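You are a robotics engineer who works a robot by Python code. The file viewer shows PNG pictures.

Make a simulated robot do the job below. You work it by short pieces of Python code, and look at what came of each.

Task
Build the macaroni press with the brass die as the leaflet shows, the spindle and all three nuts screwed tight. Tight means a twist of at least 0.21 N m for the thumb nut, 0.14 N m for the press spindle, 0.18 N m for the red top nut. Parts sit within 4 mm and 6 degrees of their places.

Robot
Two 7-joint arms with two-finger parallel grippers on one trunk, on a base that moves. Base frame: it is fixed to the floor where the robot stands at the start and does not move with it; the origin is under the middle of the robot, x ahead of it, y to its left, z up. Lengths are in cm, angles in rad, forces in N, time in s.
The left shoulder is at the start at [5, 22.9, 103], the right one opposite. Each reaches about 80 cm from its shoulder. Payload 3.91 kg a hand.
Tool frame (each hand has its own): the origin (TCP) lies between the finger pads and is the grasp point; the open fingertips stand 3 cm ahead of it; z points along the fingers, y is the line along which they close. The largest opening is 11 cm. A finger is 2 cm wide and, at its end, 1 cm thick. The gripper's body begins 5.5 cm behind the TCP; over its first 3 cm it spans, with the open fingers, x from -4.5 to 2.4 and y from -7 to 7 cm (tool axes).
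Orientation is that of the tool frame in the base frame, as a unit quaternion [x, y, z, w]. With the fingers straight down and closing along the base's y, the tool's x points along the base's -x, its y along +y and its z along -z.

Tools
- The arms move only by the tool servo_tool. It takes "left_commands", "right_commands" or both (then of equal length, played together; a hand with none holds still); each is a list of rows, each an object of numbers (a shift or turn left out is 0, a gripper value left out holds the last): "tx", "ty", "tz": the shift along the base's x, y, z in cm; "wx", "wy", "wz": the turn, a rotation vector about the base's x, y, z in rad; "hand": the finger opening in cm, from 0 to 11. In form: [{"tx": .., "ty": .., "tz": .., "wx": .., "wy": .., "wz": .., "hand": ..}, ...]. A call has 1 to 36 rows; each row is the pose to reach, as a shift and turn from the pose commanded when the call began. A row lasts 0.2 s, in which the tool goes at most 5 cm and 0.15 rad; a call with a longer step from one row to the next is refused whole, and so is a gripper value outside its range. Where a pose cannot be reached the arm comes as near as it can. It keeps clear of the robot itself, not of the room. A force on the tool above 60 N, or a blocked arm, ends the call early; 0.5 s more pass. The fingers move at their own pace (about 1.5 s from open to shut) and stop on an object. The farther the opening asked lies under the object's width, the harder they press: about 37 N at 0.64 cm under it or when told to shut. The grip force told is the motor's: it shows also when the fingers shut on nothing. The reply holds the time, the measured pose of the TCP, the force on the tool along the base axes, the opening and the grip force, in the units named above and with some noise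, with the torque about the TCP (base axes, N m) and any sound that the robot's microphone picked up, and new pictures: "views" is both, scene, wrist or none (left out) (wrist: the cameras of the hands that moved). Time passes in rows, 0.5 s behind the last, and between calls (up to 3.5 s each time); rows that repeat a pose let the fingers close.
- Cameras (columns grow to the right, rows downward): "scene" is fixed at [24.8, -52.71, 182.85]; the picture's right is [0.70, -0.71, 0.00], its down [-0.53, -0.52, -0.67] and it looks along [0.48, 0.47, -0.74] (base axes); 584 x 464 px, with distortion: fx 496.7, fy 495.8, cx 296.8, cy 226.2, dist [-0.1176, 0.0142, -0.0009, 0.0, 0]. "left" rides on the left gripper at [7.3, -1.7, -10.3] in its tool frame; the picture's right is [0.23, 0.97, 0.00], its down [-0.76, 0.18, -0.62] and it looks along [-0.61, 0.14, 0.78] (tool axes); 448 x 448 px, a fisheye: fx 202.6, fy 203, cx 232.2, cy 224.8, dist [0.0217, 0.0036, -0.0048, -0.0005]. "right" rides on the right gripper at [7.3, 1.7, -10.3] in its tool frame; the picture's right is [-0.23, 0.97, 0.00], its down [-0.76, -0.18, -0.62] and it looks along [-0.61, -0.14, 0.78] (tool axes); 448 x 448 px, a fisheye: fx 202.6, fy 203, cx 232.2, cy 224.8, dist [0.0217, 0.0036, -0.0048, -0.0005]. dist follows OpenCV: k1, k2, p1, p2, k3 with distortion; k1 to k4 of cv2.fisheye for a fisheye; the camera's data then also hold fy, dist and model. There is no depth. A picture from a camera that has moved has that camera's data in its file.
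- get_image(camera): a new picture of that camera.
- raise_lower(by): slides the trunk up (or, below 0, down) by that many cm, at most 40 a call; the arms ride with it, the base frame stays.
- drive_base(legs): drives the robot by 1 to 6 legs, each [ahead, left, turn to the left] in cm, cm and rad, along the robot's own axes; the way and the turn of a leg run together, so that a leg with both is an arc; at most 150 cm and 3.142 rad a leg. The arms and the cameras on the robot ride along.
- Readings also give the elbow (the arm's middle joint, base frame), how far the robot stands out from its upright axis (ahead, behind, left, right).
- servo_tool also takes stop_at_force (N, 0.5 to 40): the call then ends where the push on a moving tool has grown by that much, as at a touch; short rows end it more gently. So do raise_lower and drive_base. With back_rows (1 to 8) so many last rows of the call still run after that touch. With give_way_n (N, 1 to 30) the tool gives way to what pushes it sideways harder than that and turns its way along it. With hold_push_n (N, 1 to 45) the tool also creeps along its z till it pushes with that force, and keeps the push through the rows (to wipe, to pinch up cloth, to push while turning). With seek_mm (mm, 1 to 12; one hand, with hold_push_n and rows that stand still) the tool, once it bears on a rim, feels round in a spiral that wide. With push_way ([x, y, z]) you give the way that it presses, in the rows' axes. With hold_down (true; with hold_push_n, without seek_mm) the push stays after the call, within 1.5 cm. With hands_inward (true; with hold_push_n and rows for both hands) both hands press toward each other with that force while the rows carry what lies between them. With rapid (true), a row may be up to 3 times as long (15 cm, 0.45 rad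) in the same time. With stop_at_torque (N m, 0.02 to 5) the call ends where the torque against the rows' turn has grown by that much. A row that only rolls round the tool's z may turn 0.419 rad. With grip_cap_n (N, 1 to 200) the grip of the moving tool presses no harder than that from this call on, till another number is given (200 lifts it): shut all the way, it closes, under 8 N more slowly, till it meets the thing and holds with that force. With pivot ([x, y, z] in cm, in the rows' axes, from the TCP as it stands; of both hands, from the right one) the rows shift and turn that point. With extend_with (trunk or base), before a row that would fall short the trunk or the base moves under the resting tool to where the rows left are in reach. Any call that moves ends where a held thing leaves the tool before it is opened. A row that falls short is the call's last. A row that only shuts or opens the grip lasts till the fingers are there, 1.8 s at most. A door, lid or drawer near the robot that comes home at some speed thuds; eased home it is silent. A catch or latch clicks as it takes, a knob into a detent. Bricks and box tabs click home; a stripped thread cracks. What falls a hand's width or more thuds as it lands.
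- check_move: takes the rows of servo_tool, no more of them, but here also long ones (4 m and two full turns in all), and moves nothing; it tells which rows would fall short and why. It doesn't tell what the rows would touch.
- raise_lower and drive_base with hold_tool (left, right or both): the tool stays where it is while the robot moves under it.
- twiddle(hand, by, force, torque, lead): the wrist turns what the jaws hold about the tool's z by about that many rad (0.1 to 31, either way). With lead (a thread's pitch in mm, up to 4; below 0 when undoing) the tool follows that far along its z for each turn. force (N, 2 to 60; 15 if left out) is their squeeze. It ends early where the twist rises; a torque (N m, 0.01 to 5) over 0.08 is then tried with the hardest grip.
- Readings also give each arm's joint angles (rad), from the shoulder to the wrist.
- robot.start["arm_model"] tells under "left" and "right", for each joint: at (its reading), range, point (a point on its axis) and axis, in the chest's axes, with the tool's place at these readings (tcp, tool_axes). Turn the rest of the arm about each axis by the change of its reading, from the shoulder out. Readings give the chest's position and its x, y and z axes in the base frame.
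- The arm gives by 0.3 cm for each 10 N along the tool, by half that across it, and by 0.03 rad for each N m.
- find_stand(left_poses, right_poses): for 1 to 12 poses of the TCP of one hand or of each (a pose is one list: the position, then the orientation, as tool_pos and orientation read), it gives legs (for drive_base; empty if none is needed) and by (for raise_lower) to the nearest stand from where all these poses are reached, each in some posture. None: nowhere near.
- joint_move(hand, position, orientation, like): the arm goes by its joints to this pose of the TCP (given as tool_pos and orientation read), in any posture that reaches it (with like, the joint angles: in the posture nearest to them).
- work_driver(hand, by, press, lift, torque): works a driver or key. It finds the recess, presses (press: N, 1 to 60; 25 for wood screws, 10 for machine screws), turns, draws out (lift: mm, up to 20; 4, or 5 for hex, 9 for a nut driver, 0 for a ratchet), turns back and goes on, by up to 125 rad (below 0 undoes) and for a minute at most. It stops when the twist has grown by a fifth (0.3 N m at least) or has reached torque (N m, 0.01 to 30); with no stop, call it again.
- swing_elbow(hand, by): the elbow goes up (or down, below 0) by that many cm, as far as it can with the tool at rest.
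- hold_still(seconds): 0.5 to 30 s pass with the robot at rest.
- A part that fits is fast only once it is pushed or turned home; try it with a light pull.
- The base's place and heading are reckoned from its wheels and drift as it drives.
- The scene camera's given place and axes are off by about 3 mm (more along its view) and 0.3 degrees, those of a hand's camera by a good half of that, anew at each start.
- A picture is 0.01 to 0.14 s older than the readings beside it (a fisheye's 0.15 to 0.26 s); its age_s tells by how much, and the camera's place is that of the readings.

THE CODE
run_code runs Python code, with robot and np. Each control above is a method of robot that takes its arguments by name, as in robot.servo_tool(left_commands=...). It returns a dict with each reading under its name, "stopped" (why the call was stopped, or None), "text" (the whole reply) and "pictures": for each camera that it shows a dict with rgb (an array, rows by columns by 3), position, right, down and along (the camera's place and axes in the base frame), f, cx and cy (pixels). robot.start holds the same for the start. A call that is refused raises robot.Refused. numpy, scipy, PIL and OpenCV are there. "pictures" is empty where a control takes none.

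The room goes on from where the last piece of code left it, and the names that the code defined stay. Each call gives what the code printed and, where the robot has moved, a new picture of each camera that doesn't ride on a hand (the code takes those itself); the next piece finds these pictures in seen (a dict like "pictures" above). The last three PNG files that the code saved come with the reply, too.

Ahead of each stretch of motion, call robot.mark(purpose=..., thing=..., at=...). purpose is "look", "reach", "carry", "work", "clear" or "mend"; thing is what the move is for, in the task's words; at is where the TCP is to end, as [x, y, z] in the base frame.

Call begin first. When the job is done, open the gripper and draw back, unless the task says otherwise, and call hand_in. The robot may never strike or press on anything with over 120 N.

Request:
begin()

```text
The code runs in /workdir/runs/start0.
time_s: 0.0
left_tool_pos: [30.56, 17.44, 116.86]
left_orientation: [-0.001, 1.0, 0.0, 0.0]
left_wrist_force: [0.9, 1.0, 1.1]
left_ft_torque: [0.04, 0.01, 0.01]
left_finger_gap: 11.01
left_finger_force: 0.1
left_joint angles: [2.442, 0.731, -1.522, 1.759, 2.389, -2.011, 1.239]
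left_elbow: [20.56, 42.11, 121.84]
right_tool_pos: [39.94, -11.61, 118.86]
right_orientation: [0.001, 1.0, 0.0, 0.0]
right_wrist_force: [-1.1, -0.1, -0.7]
right_ft_torque: [-0.01, 0.0, 0.0]
right_finger_gap: 10.98
right_finger_force: 0.0
right_joint angles: [2.379, 0.419, -1.609, 1.314, -0.888, 2.011, -2.101]
right_elbow: [25.14, -34.05, 123.9]
trunk travel left (down, up): [-25.0, 25.3]
robot x, y, heading: [-0.19, -0.01, 0.003]
stands out: [44.7, 29.5, 48.3, 40.1]
chest position: [0.02, -0.0, 102.96]
chest axes: [[1.0, 0.0, 0.0], [0.0, 1.0, 0.0], [0.0, 0.0, 1.0]]
at 0 s; pictures: scene
```

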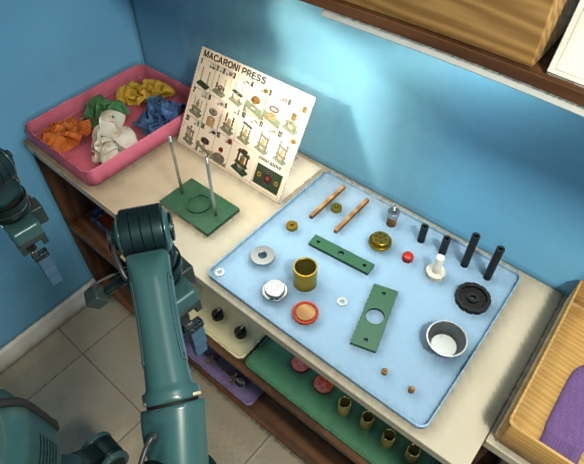

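```python
from PIL import Image
import cv2, os
print(robot.start.keys())
print(robot.start['text'])
for k,v in robot.start['pictures'].items():
    print(k,{a:(b if a!='rgb' else b.shape) for a,b in v.items()})
def save(p,name,scale=2,crop=None):
    im=p['rgb'] if isinstance(p,dict) else p
    im=np.asarray(im).astype(np.uint8)
    if crop: im=im[crop[1]:crop[3],crop[0]:crop[2]]
    im=cv2.resize(im,None,fx=scale,fy=scale,interpolation=cv2.INTER_CUBIC)
    Image.fromarray(im).save(name)
r=robot.get_image(camera='left'); print(r.keys()); L0=r['pictures']['left']
r=robot.get_image(camera='right'); R0=r['pictures']['right']
S0=robot.get_image(camera='scene')['pictures']['scene']
print({a:(b if a!='rgb' else b.shape) for a,b in L0.items()})
save(L0,'l.png');save(R0,'r.png');save(S0,'s.png',3)
print(os.getcwd())
```

```text
dict_keys(['stopped', 'text', 'time_s', 'left_tool_pos', 'left_orientation', 'left_wrist_force', 'left_ft_torque', 'left_finger_gap', 'left_finger_force', 'left_joint angles', 'left_elbow', 'right_tool_pos', 'right_orientation', 'right_wrist_force', 'right_ft_torque', 'right_finger_gap', 'right_finger_force', 'right_joint angles', 'right_elbow', 'trunk travel left (down, up)', 'robot x, y, heading', 'stands out', 'chest position', 'chest axes', 'pictures', 'arm_model'])
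time_s: 0.0
left_tool_pos: [30.56, 17.44, 116.86]
left_orientation: [-0.001, 1.0, 0.0, 0.0]
left_wrist_force: [0.9, 1.0, 1.1]
left_ft_torque: [0.04, 0.01, 0.01]
left_finger_gap: 11.01
left_finger_force: 0.1
left_joint angles: [2.442, 0.731, -1.522, 1.759, 2.389, -2.011, 1.239]
left_elbow: [20.56, 42.11, 121.84]
right_tool_pos: [39.94, -11.61, 118.86]
right_orientation: [0.001, 1.0, 0.0, 0.0]
right_wrist_force: [-1.1, -0.1, -0.7]
right_ft_torque: [-0.01, 0.0, 0.0]
right_finger_gap: 10.98
right_finger_force: 0.0
right_joint angles: [2.379, 0.419, -1.609, 1.314, -0.888, 2.011, -2.101]
right_elbow: [25.14, -34.05, 123.9]
trunk travel left (down, up): [-25.0, 25.3]
robot x, y, heading: [-0.19, -0.01, 0.003]
stands out: [44.7, 29.5, 48.3, 40.1]
chest position: [0.02, -0.0, 102.96]
chest axes: [[1.0, 0.0, 0.0], [0.0, 1.0, 0.0], [0.0, 0.0, 1.0]]
scene {'position': array([ 24.8 , -52.71, 182.85]), 'right': array([ 0.7019, -0.7123,  0.    ]), 'down': array([-0.5285, -0.5208, -0.6704]), 'along': array([ 0.4775,  0.4706, -0.742 ]), 'f': 496.7, 'cx': 296.8, 'cy': 226.2, 'fy': 495.8, 'dist': array([-0.1176,  0.0142, -0.0009,  0.    ,  0.    ]), 'model': 'radial', 'age_s': 0.078, 'rgb': (464, 584, 3)}
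right {'position': array([ 32.78,  -9.9 , 129.24]), 'right': array([2.274e-01, 9.738e-01, 8.000e-04]), 'down': array([ 0.7625, -0.1786,  0.6218]), 'along': array([ 0.6058, -0.1408, -0.7831]), 'f': 202.6, 'cx': 232.2, 'cy': 224.8, 'fy': 203.0, 'dist': array([ 0.0217,  0.0036, -0.0048, -0.0005]), 'model': 'fisheye', 'age_s': 0.171, 'rgb': (448, 448, 3)}
left {'position': array([ 23.41,  15.72, 127.14]), 'right': array([-0.2282,  0.9736, -0.002 ]), 'down': array([0.7611, 0.1796, 0.6232]), 'along': array([ 0.6071,  0.1407, -0.782 ]), 'f': 202.6, 'cx': 232.2, 'cy': 224.8, 'fy': 203.0, 'dist': array([ 0.0217,  0.0036, -0.0048, -0.0005]), 'model': 'fisheye', 'age_s': 0.179, 'rgb': (448, 448, 3)}
dict_keys(['stopped', 'text', 'taken', 'pictures'])
{'position': array([ 23.41,  15.72, 127.14]), 'right': array([-0.2282,  0.9736, -0.002 ]), 'down': array([0.7611, 0.1796, 0.6232]), 'along': array([ 0.6071,  0.1407, -0.782 ]), 'f': 202.6, 'cx': 232.2, 'cy': 224.8, 'fy': 203.0, 'dist': array([ 0.0217,  0.0036, -0.0048, -0.0005]), 'model': 'fisheye', 'age_s': 0.179, 'rgb': (448, 448, 3)}
/workdir/runs/start0
at 0 s; pictures: l.png, r.png, s.png
```

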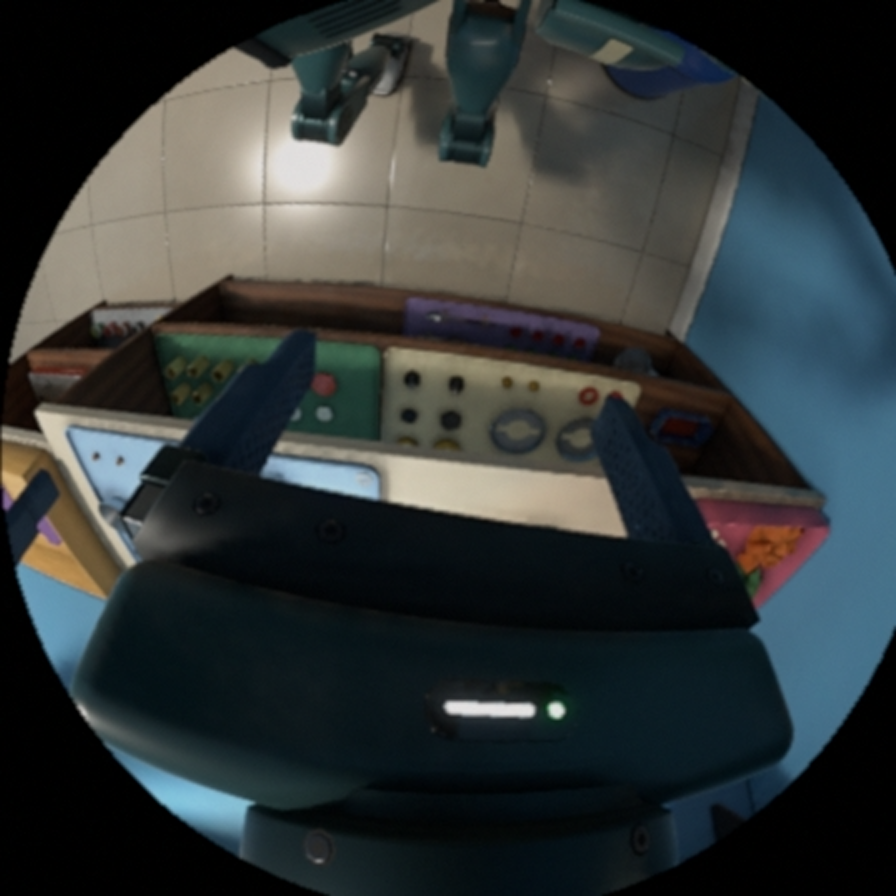

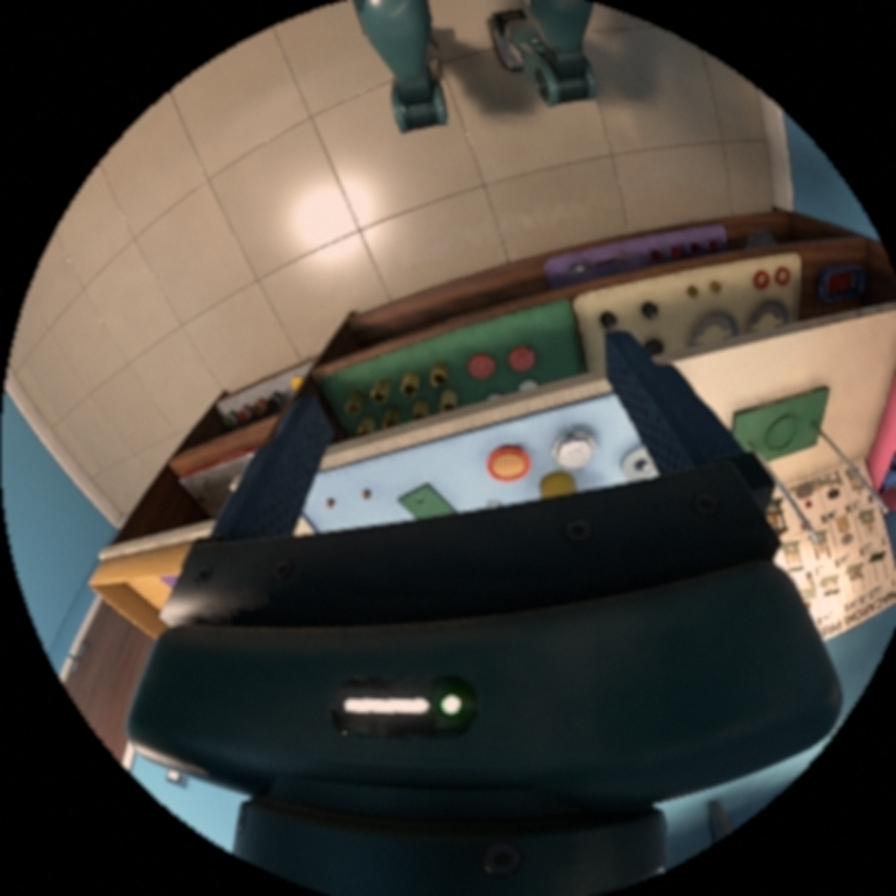

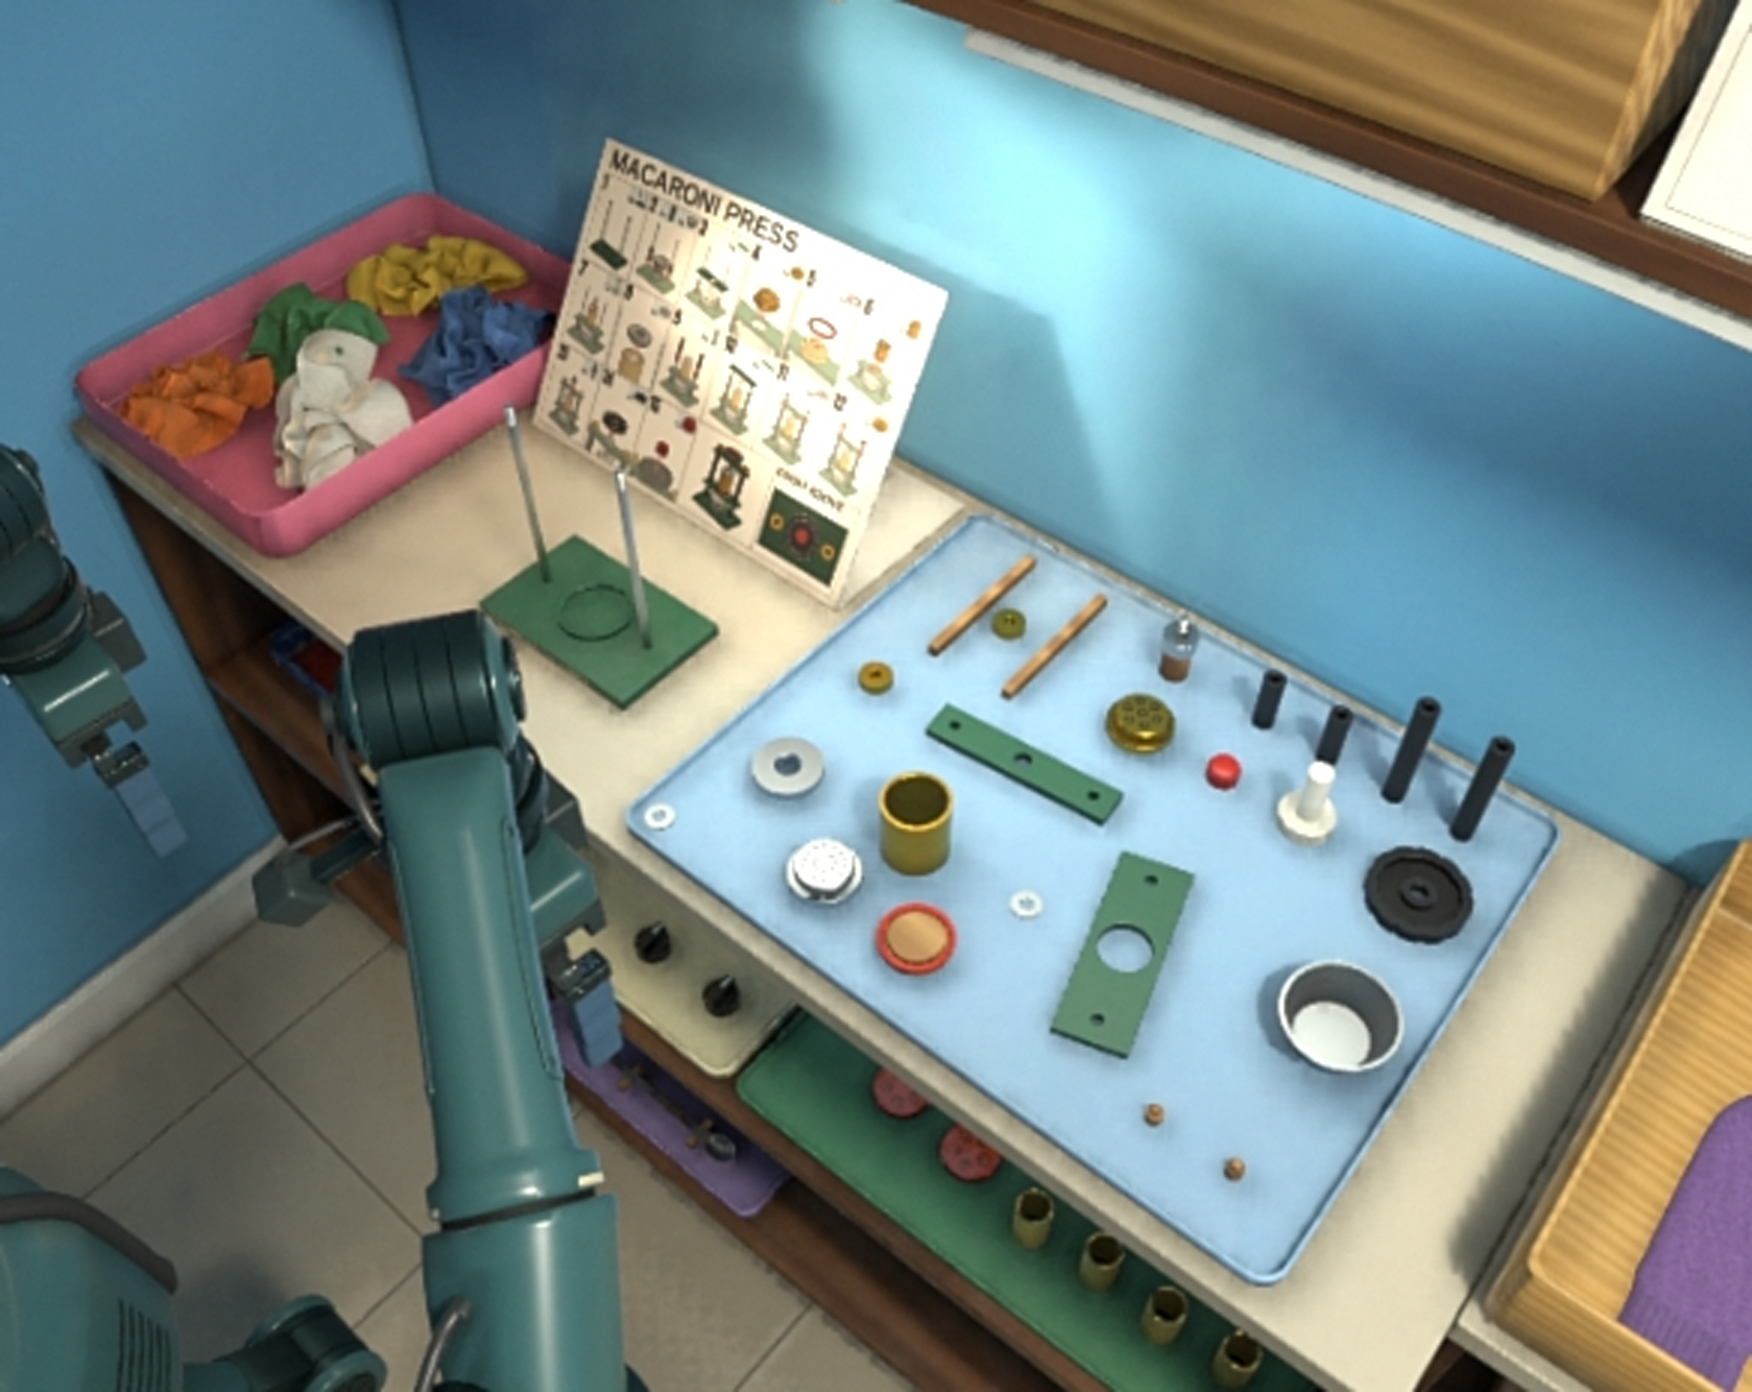

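```python
from scipy.spatial.transform import Rotation as Rot
def grab(cam,n=8):
    ps=[robot.get_image(camera=cam)['pictures'][cam] for _ in range(n)]
    p=dict(ps[-1]); p['rgb']=np.mean([q['rgb'].astype(float) for q in ps],0)
    for k in ('position','right','down','along'): p[k]=np.mean([q[k] for q in ps],0)
    return p
def Rc(p): return np.array([p['right'],p['down'],p['along']]).T
def ray(p,uv):
    uv=np.asarray(uv,float).reshape(-1,1,2)
    K=np.array([[p['f'],0,p['cx']],[0,p['fy'],p['cy']],[0,0,1.]])
    if p['model']=='fisheye':
        x=(uv[:,0,0]-p['cx'])/p['f'];y=(uv[:,0,1]-p['cy'])/p['fy']
        rd=np.hypot(x,y);th=rd.copy();k=p['dist']
        for _ in range(20):
            th=rd/(1+k[0]*th**2+k[1]*th**4+k[2]*th**6+k[3]*th**8)
        s=np.sin(th)/np.maximum(rd,1e-9)
        d=np.stack([x*s,y*s,np.cos(th)],1)
    else:
        n=cv2.undistortPoints(uv,K,np.asarray(p['dist'],float))[:,0]
        d=np.c_[n,np.ones(len(n))]; d/=np.linalg.norm(d,axis=1,keepdims=True)
    return d@Rc(p).T
def proj(p,X):
    X=np.asarray(X,float); sh=X.shape[:-1]; X=X.reshape(-1,3)
    c=(X-p['position'])@Rc(p)
    k=p['dist']
    if p['model']=='fisheye':
        r=np.hypot(c[:,0],c[:,1]);th=np.arctan2(r,c[:,2])
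        rd=th*(1+k[0]*th**2+k[1]*th**4+k[2]*th**6+k[3]*th**8)
        x=c[:,0]/np.maximum(r,1e-9)*rd;y=c[:,1]/np.maximum(r,1e-9)*rd
    else:
        a=c[:,0]/c[:,2];b=c[:,1]/c[:,2];r2=a*a+b*b
        g=1+k[0]*r2+k[1]*r2**2+k[4]*r2**3
        x=a*g+2*k[2]*a*b+k[3]*(r2+2*a*a);y=b*g+k[2]*(r2+2*b*b)+2*k[3]*a*b
    return np.stack([x*p['f']+p['cx'],y*p['fy']+p['cy']],1).reshape(*sh,2)
def onz(p,uv,z):
    d=ray(p,uv); t=(z-p['position'][2])/d[:,2]
    return (p['position']+d*t[:,None]).squeeze()
def tri(*obs):
    A=np.zeros((3,3));b=np.zeros(3)
    for p,uv in obs:
        d=ray(p,uv)[0];M=np.eye(3)-np.outer(d,d);A+=M;b+=M@p['position']
    X=np.linalg.solve(A,b)
    return X,[np.round(proj(p,X)-np.array(uv),1) for p,uv in obs]
def save(p,name,scale=2,crop=None,gain=1):
    im=p['rgb'] if isinstance(p,dict) else p
    im=np.asarray(im).astype(np.float32)
    if crop: im=im[crop[1]:crop[3],crop[0]:crop[2]]
    im=cv2.resize(im,None,fx=scale,fy=scale,interpolation=cv2.INTER_CUBIC)
    Image.fromarray(np.clip(im*gain,0,255).astype(np.uint8)).save(name)
S0=grab('scene',16);R0=grab('right',8);L0=grab('left',8)
save(S0,'a.png',8,(165,35,325,210))
save(S0,'b.png',7,(200,160,400,340))
save(S0,'c.png',7,(340,190,530,410))
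# table height from points seen by two cameras
print(tri((S0,(305.5,313)),(R0,(254,231))))
print(tri((S0,(384.8,371.5)),(R0,(183.5,246.5))))
print(tri((S0,(411.5,389.5)),(R0,(165.5,251))))
print(tri((S0,(274.8,289)),(R0,(287.5,225))))
```

```text
(array([ 68.81401878, -12.08030723,  87.28167593]), [array([-0. ,  0.6]), array([0.4, 0.3])])
(array([ 70.33902022, -33.5854415 ,  86.81570698]), [array([0., 0.]), array([0., 0.])])
(array([ 70.9408929 , -40.06148604,  86.87850542]), [array([0. , 0.1]), array([0., 0.])])
(array([68.14243379, -2.89406565, 88.10727679]), [array([0.1, 0.6]), array([0.4, 0.3])])
at 0 s; pictures: a.png, b.png, c.png
```

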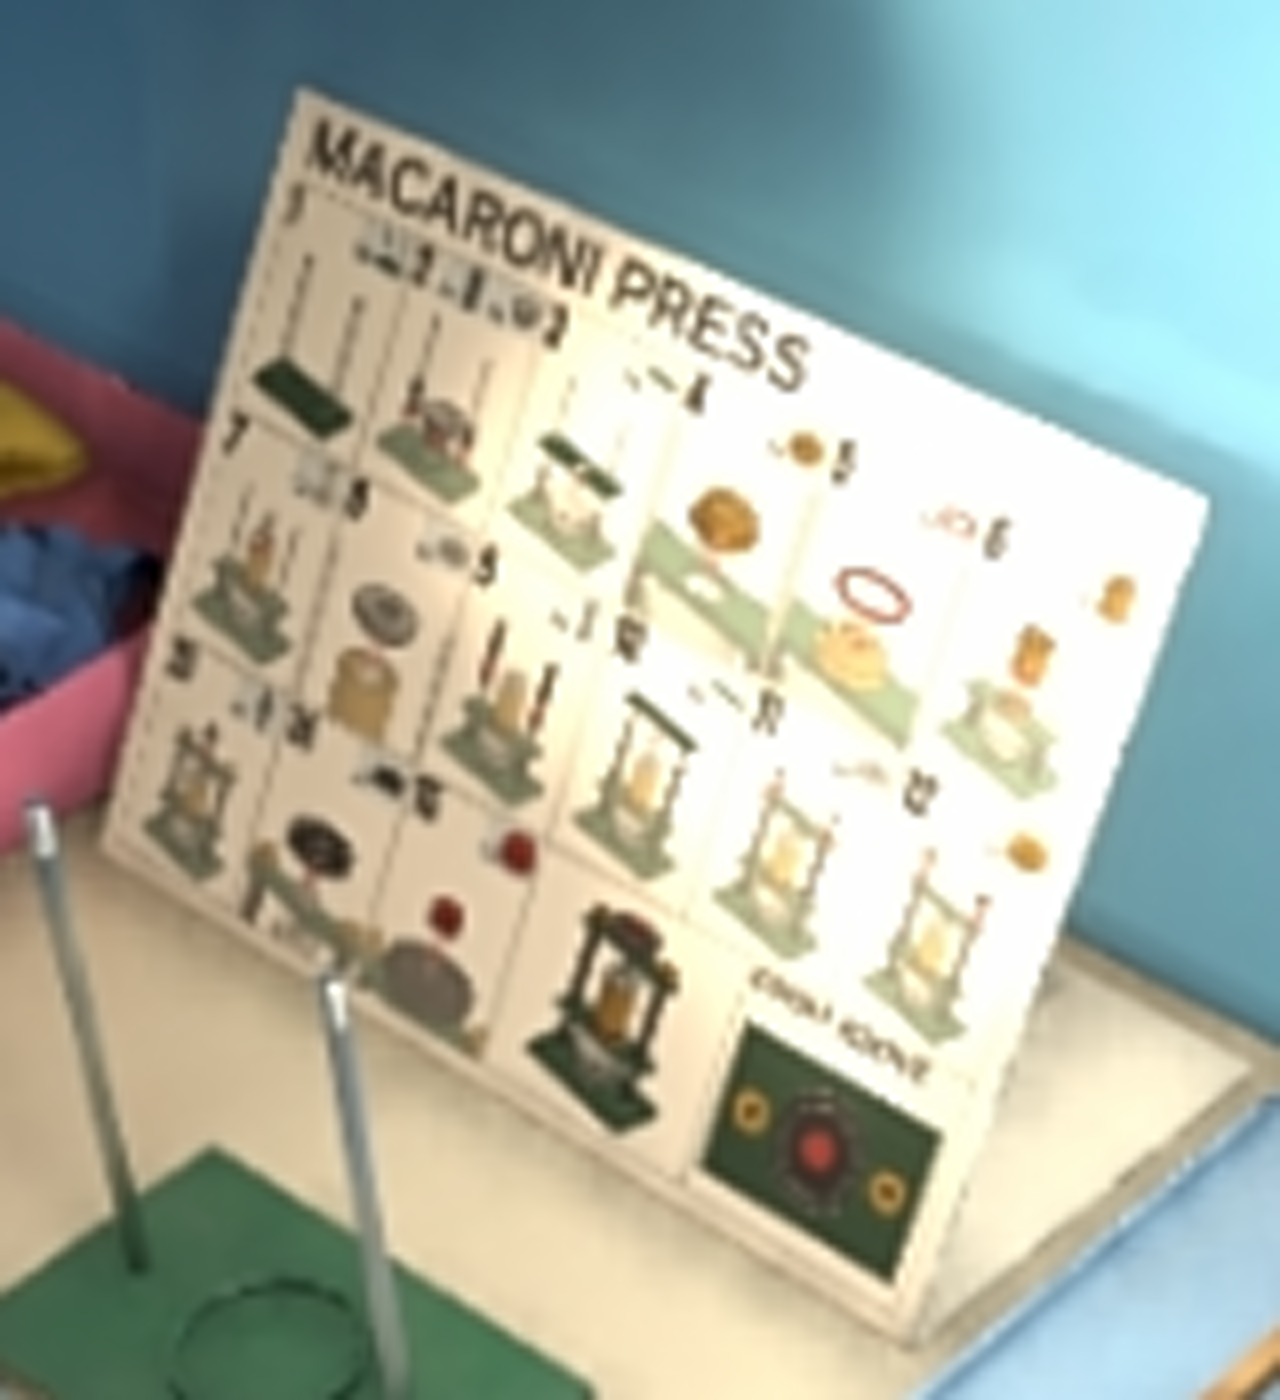

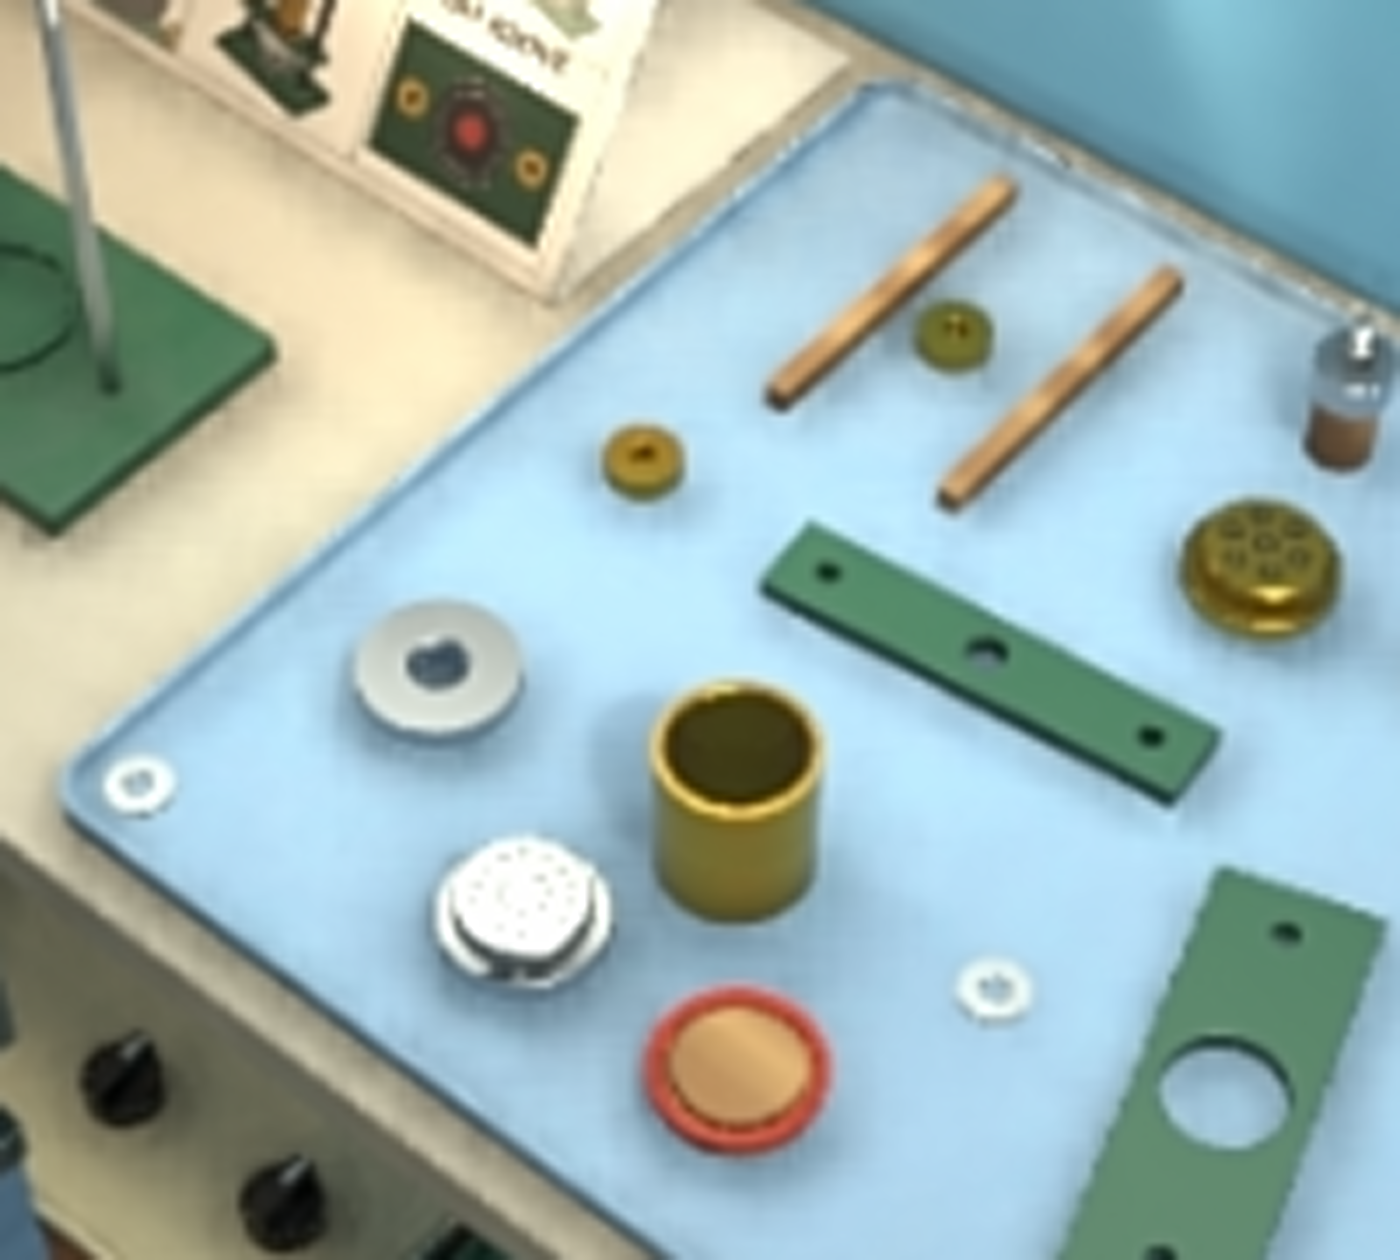

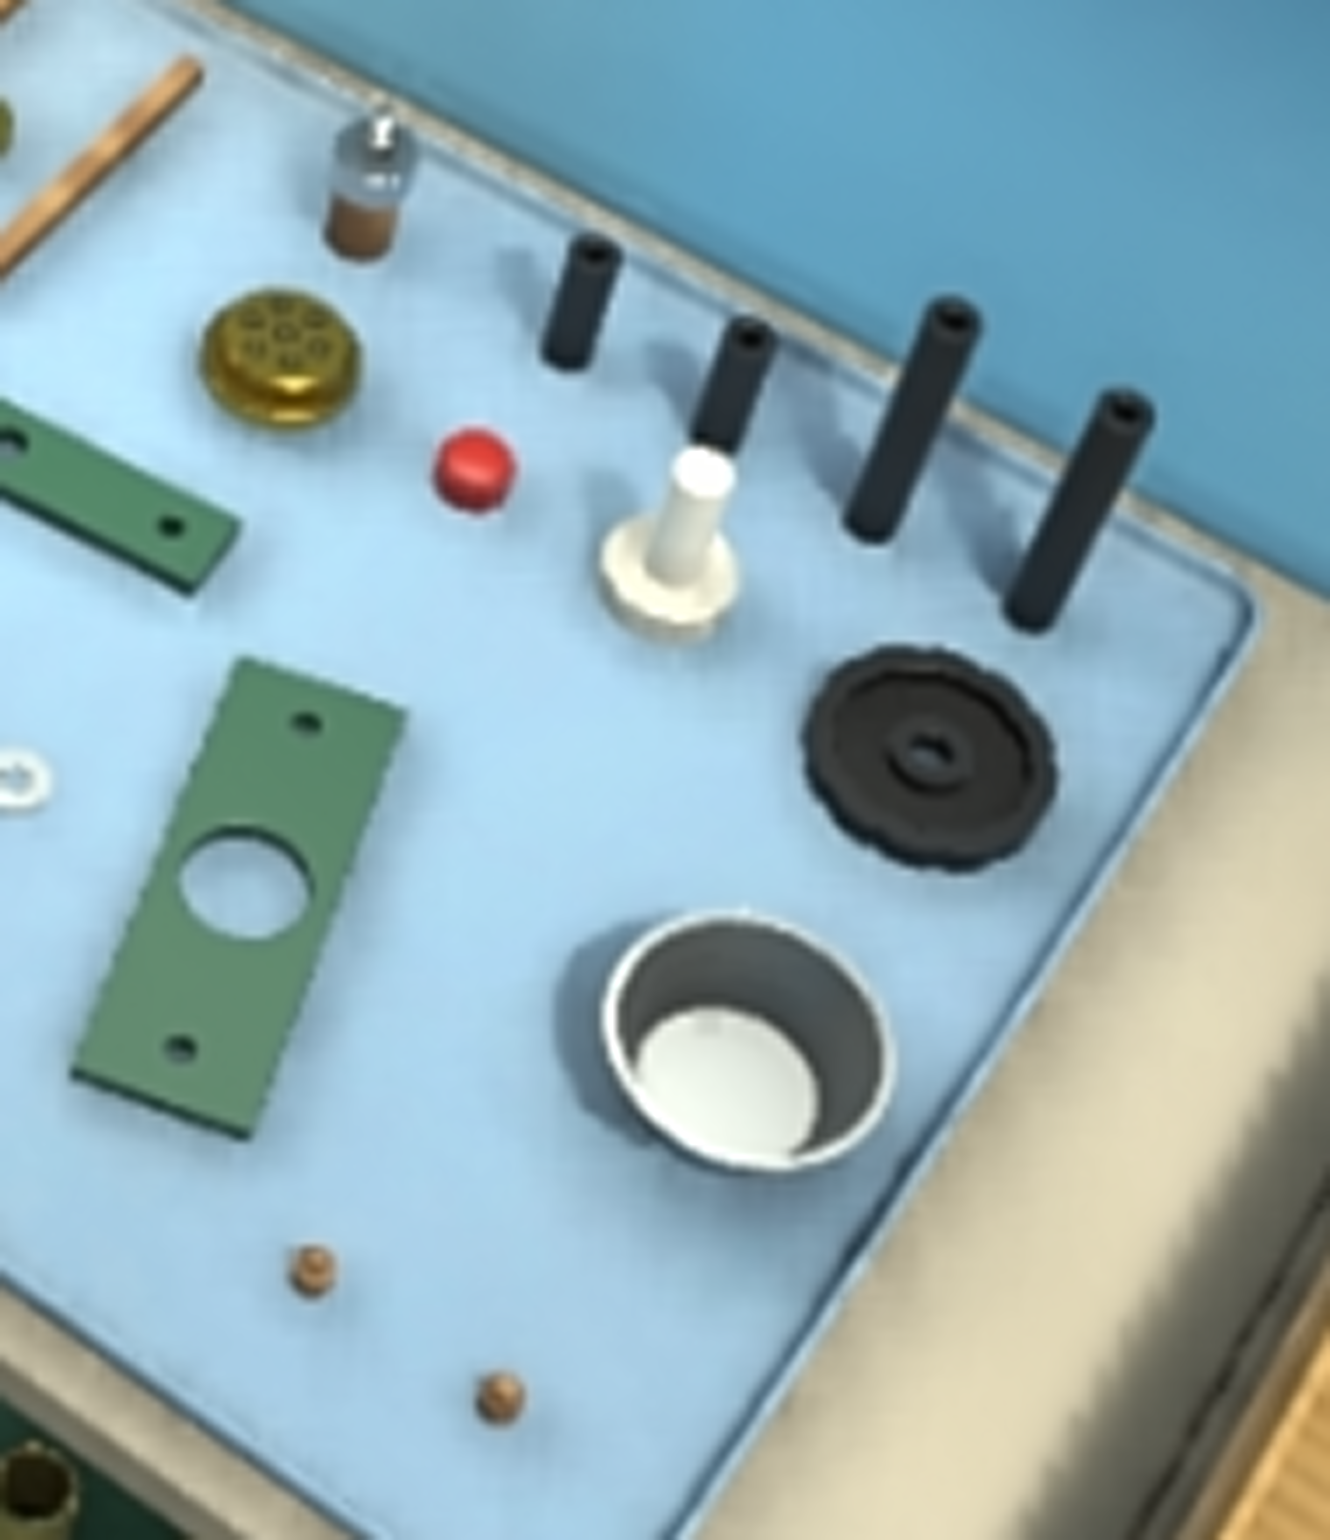

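```python
np.set_printoptions(precision=2,suppress=True,linewidth=150)
def b2(x,y): return ((x+.5)/7+200-.5,(y+.5)/7+160-.5)
def c2(x,y): return ((x+.5)/7+340-.5,(y+.5)/7+190-.5)
def s3(x,y): return ((x+.5)/3-.5,(y+.5)/3-.5)
Z=86
for n,uv,z in [('washer1',b2(138,783),Z),('washer2',b2(995,988),Z),('lid',b2(438,665),Z+1.5),('barrel',b2(737,850),Z),('steeldie',b2(522,915),Z+1),('seal',b2(738,1065),Z+1),
 ('nut1',b2(644,455),Z+1),('nut2',b2(955,328),Z+1),('bridgeA',b2(828,571),Z+.6),('bridgeB',b2(1151,737),Z+.6),('die',b2(1260,570),Z+.5),
 ('spindle',c2(360,235),Z),('sh1',c2(566,352),Z),('sh2',c2(715,437),Z),('lg1',c2(871,522),Z),('lg2',c2(1030,610),Z),('red',c2(475,470),Z+1),('piston',c2(668,580),Z+.5),('wheel',c2(930,755),Z+1),('pan',c2(725,1085),Z),
 ('plateA',c2(306,722),Z+.6),('plateB',c2(181,1048),Z+.6),('rodL',s3(546,578),Z+.5),('rodR',s3(647,645),Z+.5),
 ('edge1',s3(75,428),Z-.5),('edge2',s3(1400,1385),Z-.5),('trayFL',s3(630,820),Z),('trayFR',s3(1270,1285),Z),('trayBR',s3(1560,825),Z),('trayBL',s3(975,512),Z),('leafBL',s3(535,425),Z-.5),('leafBR',s3(835,603),Z-.5)]:
    print(n,onz(S0,uv,z))
save(R0,'a.png',7,(330,170,448,330))
save(R0,'b.png',7,(140,180,340,290))
import pprint; pprint.pprint(robot.start['arm_model'])
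```

```text
washer1 [63.27 11.72 86.  ]
washer2 [ 77.81 -15.11  86.  ]
lid [73.45  7.22 87.5 ]
barrel [75.87 -5.09 86.  ]
steeldie [68.39 -2.33 87.  ]
seal [ 69.21 -11.54  87.  ]
nut1 [85.93  9.46 87.  ]
nut2 [99.05  5.6  87.  ]
bridgeA [86.84  0.92 86.6 ]
bridgeB [ 89.18 -12.34  86.6 ]
die [ 98.   -10.25  86.5 ]
spindle [105.45  -8.33  86.  ]
sh1 [106.14 -17.38  86.  ]
sh2 [106.61 -23.66  86.  ]
lg1 [107.26 -29.92  86.  ]
lg2 [107.85 -36.15  86.  ]
red [ 98.45 -18.63  87.  ]
piston [ 99.59 -26.24  86.5 ]
wheel [ 99.28 -36.97  87.  ]
pan [ 84.67 -38.76  86.  ]
plateA [ 85.97 -20.86  86.6 ]
plateB [ 73.52 -25.71  86.6 ]
rodL [73.26 40.41 86.5 ]
rodR [74.45 26.87 86.5 ]
edge1 [51.31 98.37 85.5 ]
edge2 [ 67.   -56.48  85.5 ]
trayFL [61.3  13.02 86.  ]
trayFR [ 66.41 -46.47  86.  ]
trayBR [114.25 -41.91  86.  ]
trayBL [108.6   18.41  86.  ]
leafBL [86.88 61.2  85.5 ]
leafBR [90.6  19.45 85.5 ]
{'left': {'at': [2.44189,
                 0.73182,
                 -1.52228,
                 1.75929,
                 2.38918,
                 -2.0101,
                 1.23849],
          'axis': [[0.0, -1.0, 0.0],
                   [-0.765, 0.0, 0.644],
                   [-0.4791, -0.6682, -0.5691],
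                   [0.785, -0.036, -0.6185],
                   [-0.2961, 0.8551, -0.4256],
                   [-0.945, -0.3271, 0.0001],
                   [0.0, 0.0004, 1.0]],
          'point': [[5.0, 16.46, 0.0],
                    [5.0, 22.9, 0.0],
                    [9.46, 29.11, 5.29],
                    [20.64, 42.13, 18.73],
                    [24.57, 34.95, 24.13],
                    [30.61, 17.51, 32.82],
                    [30.61, 17.51, 27.32]],
          'range': [[-1.15192, 2.96706],
                    [-0.40143, 2.56563],
                    [-2.56563, 2.56563],
                    [0.03491, 2.51327],
                    [-2.86234, 2.86234],
                    [-2.00713, 2.00713],
                    [-3.00197, 3.00197]],
          'slides': [False, False, False, False, False, False, False],
          'tcp': [30.61, 17.5, 13.82],
          'tool_axes': [[-1.0, -0.001, 0.0],
                        [-0.001, 1.0, -0.0004],
                        [0.0, -0.0004, -1.0]]},
 'right': {'at': [2.37801,
                  0.41958,
                  -1.60954,
                  1.31511,
                  -0.88802,
                  2.00992,
                  -2.10173],
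           'axis': [[0.0, -1.0, 0.0],
                    [0.7224, 0.0, -0.6915],
                    [0.6315, -0.4074, 0.6598],
                    [-0.711, 0.0353, 0.7023],
                    [0.4591, 0.7798, 0.4255],
                    [-0.8618, 0.5072, 0.0003],
                    [-0.0001, 0.0005, -1.0]],
           'point': [[5.0, -16.46, 0.0],
                     [5.0, -22.9, 0.0],
                     [10.87, -26.69, 6.14],
                     [25.19, -33.7, 20.99],
                     [30.67, -27.47, 26.21],
                     [40.03, -11.56, 34.89],
                     [40.03, -11.56, 29.39]],
           'range': [[-1.15192, 2.96706],
                     [-0.40143, 2.56563],
                     [-2.56563, 2.56563],
                     [0.03491, 2.51327],
                     [-2.86234, 2.86234],
                     [-2.00713, 2.00713],
                     [-3.00197, 3.00197]],
           'slides': [False, False, False, False, False, False, False],
           'tcp': [40.03, -11.55, 15.89],
           'tool_axes': [[-1.0, 0.001, 0.0001],
                         [0.001, 1.0, 0.0005],
                         [-0.0001, 0.0005, -1.0]]}}
at 0 s; pictures: a.png, b.png
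```

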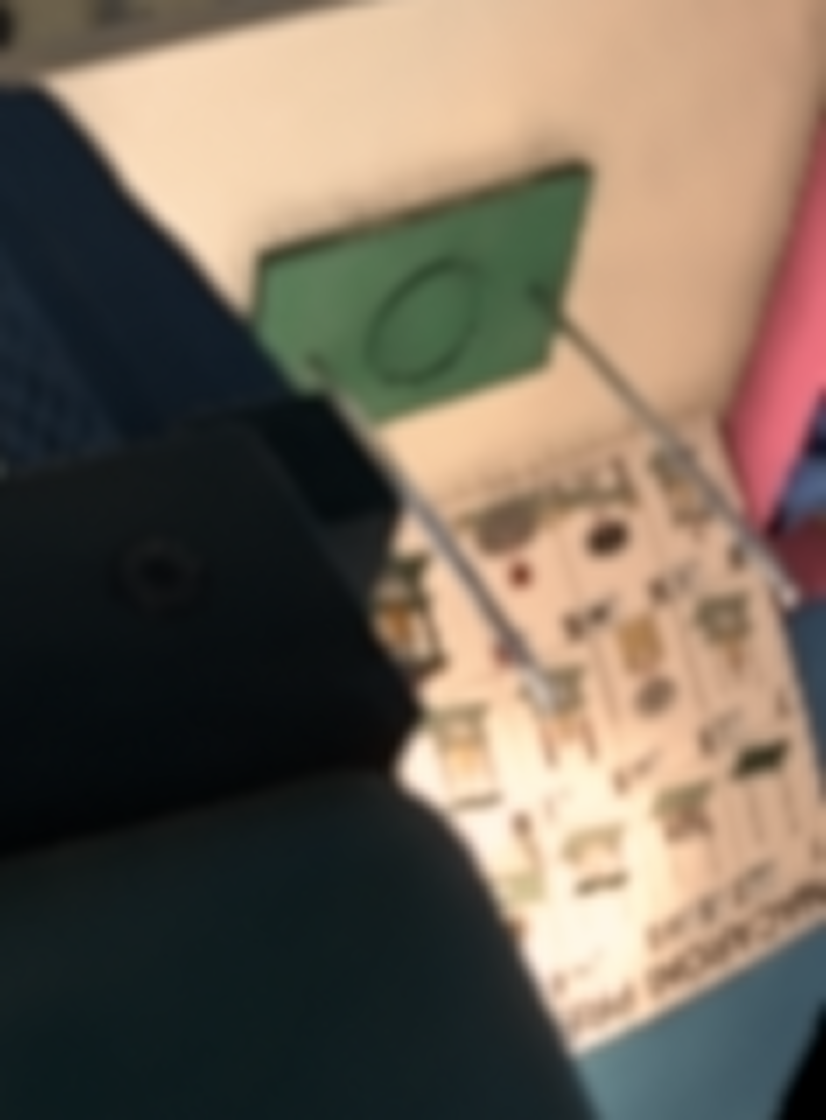

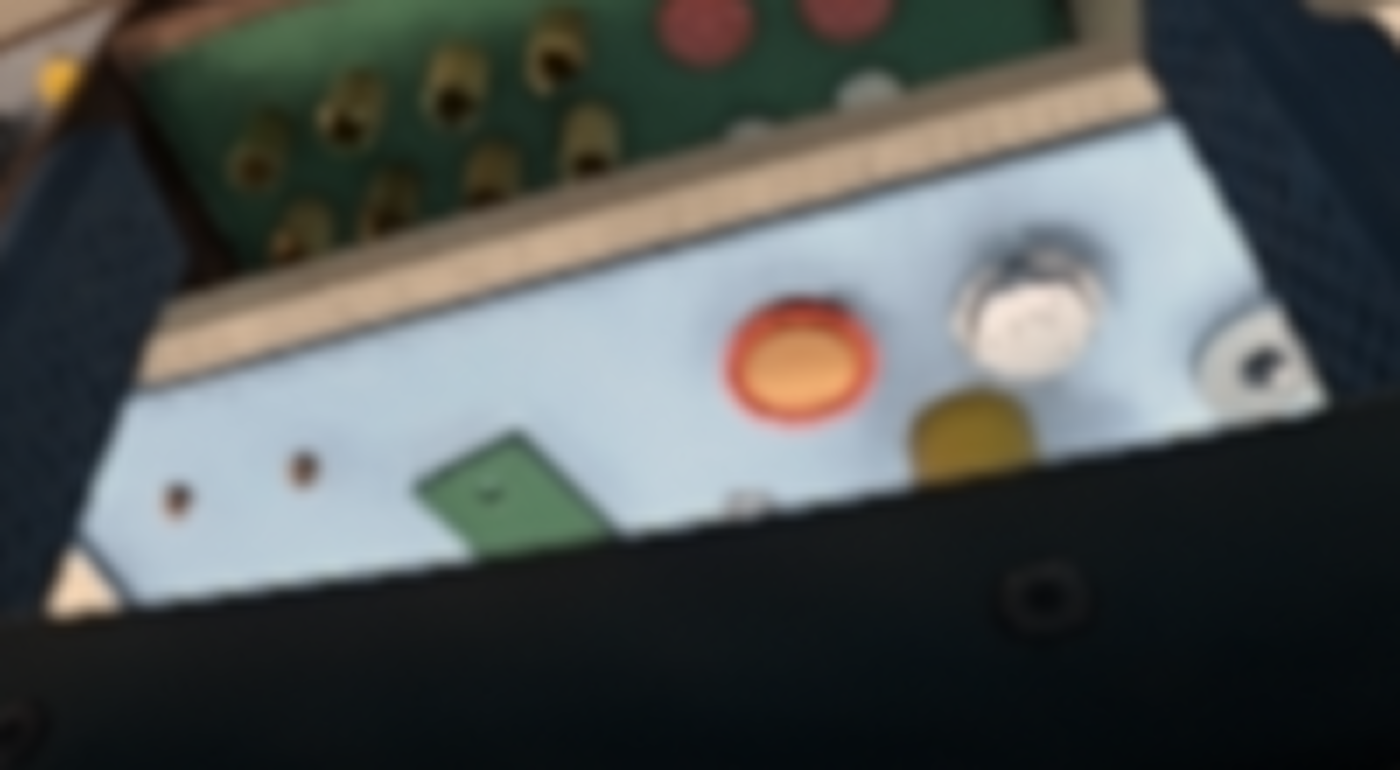

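```python
print(tri((L0,(233,81)),(R0,(284,50))))
print(tri((L0,(158,70)),(R0,(211,64))))
def r7(x,y): return ((x+.5)/7+330-.5,(y+.5)/7+170-.5)
def a8(x,y): return ((x+.5)/8+165-.5,(y+.5)/8+35-.5)
print('rodLtop',tri((S0,a8(36,800)),(R0,r7(793,603))))
print('rodRtop',tri((S0,a8(331,975)),(R0,r7(548,705))))
print('rodLbot',tri((S0,a8(138,1268)),(R0,r7(535,287))))
print('rodRbot',tri((S0,b2(111,386)),(R0,r7(315,358))))
print('leafTL',onz(S0,a8(300,88),113),onz(S0,a8(1210,497),113))
# counter edge from left cam
for uv in [(20,203),(410,247),(200,222)]: print(onz(L0,uv,85))
# plinth on the floor
for uv in [(112,138),(340,167)]: print(onz(L0,uv,0),onz(L0,uv,10))
dn=[0,1,0,0]
for P in ([107.8,-36,92],[106,-17,90],[99,-37,88],[85,-39,90]):
    print(P,robot.find_stand(right_poses=[P+dn,[74,27,112]+dn,[73,40,112]+dn])['text'])
    print(P,robot.find_stand(right_poses=[P+dn])['text'])
save(L0,'a.png',4,(90,0,400,200),1.5);save(R0,'b.png',4,(120,0,420,200),1.5)
```

```text
(array([20.57, 15.07, 37.12]), [array([-0.3, -0.9]), array([0.7, 0.8])])
(array([ 20.99, -15.62,  39.88]), [array([-0.2,  0.1]), array([ 0.1, -0.1])])
rodLtop (array([ 73.06,  39.39, 107.35]), [array([0.5, 0.1]), array([ 0.3, -0.2])])
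rodRtop (array([ 74.5 ,  26.22, 106.88]), [array([1. , 0.6]), array([ 1. , -0.1])])
rodLbot (array([73.3 , 40.21, 86.26]), [array([0.5, 0.2]), array([ 0.4, -0.2])])
rodRbot (array([74.38, 26.48, 86.63]), [array([0.5, 0.5]), array([0.6, 0. ])])
leafTL [100.92  61.01 113.  ] [104.3   18.95 113.  ]
[ 64.21 -56.1   85.  ]
[50.79 95.55 85.  ]
[57.16 14.77 85.  ]
[ 67.   -59.13   0.  ] [ 63.57 -53.24  10.  ]
[ 52.47 102.11   0.  ] [50.18 95.32 10.  ]
[107.8, -36, 92] legs: None
by: None
[107.8, -36, 92] legs: [[30.0, -22.5, 0.0], [0.0, 0.0, 1.047]]
by: 10.0
[106, -17, 90] legs: [[30.0, -7.5, 0.0], [0.0, 0.0, 1.571]]
by: 10.0
[106, -17, 90] legs: [[30.0, -7.5, 0.0], [0.0, 0.0, 1.047]]
by: 0.0
[99, -37, 88] legs: [[30.0, -7.5, 0.0], [0.0, 0.0, 1.571]]
by: 10.0
[99, -37, 88] legs: [[30.0, -15.0, 0.0], [0.0, 0.0, 1.047]]
by: 0.0
[85, -39, 90] legs: [[30.0, -7.5, 0.0], [0.0, 0.0, 1.571]]
by: 10.0
[85, -39, 90] legs: [[30.0, -7.5, 0.0], [0.0, 0.0, 0.262]]
by: 0.0
at 0 s; pictures: scene, a.png, b.png
```

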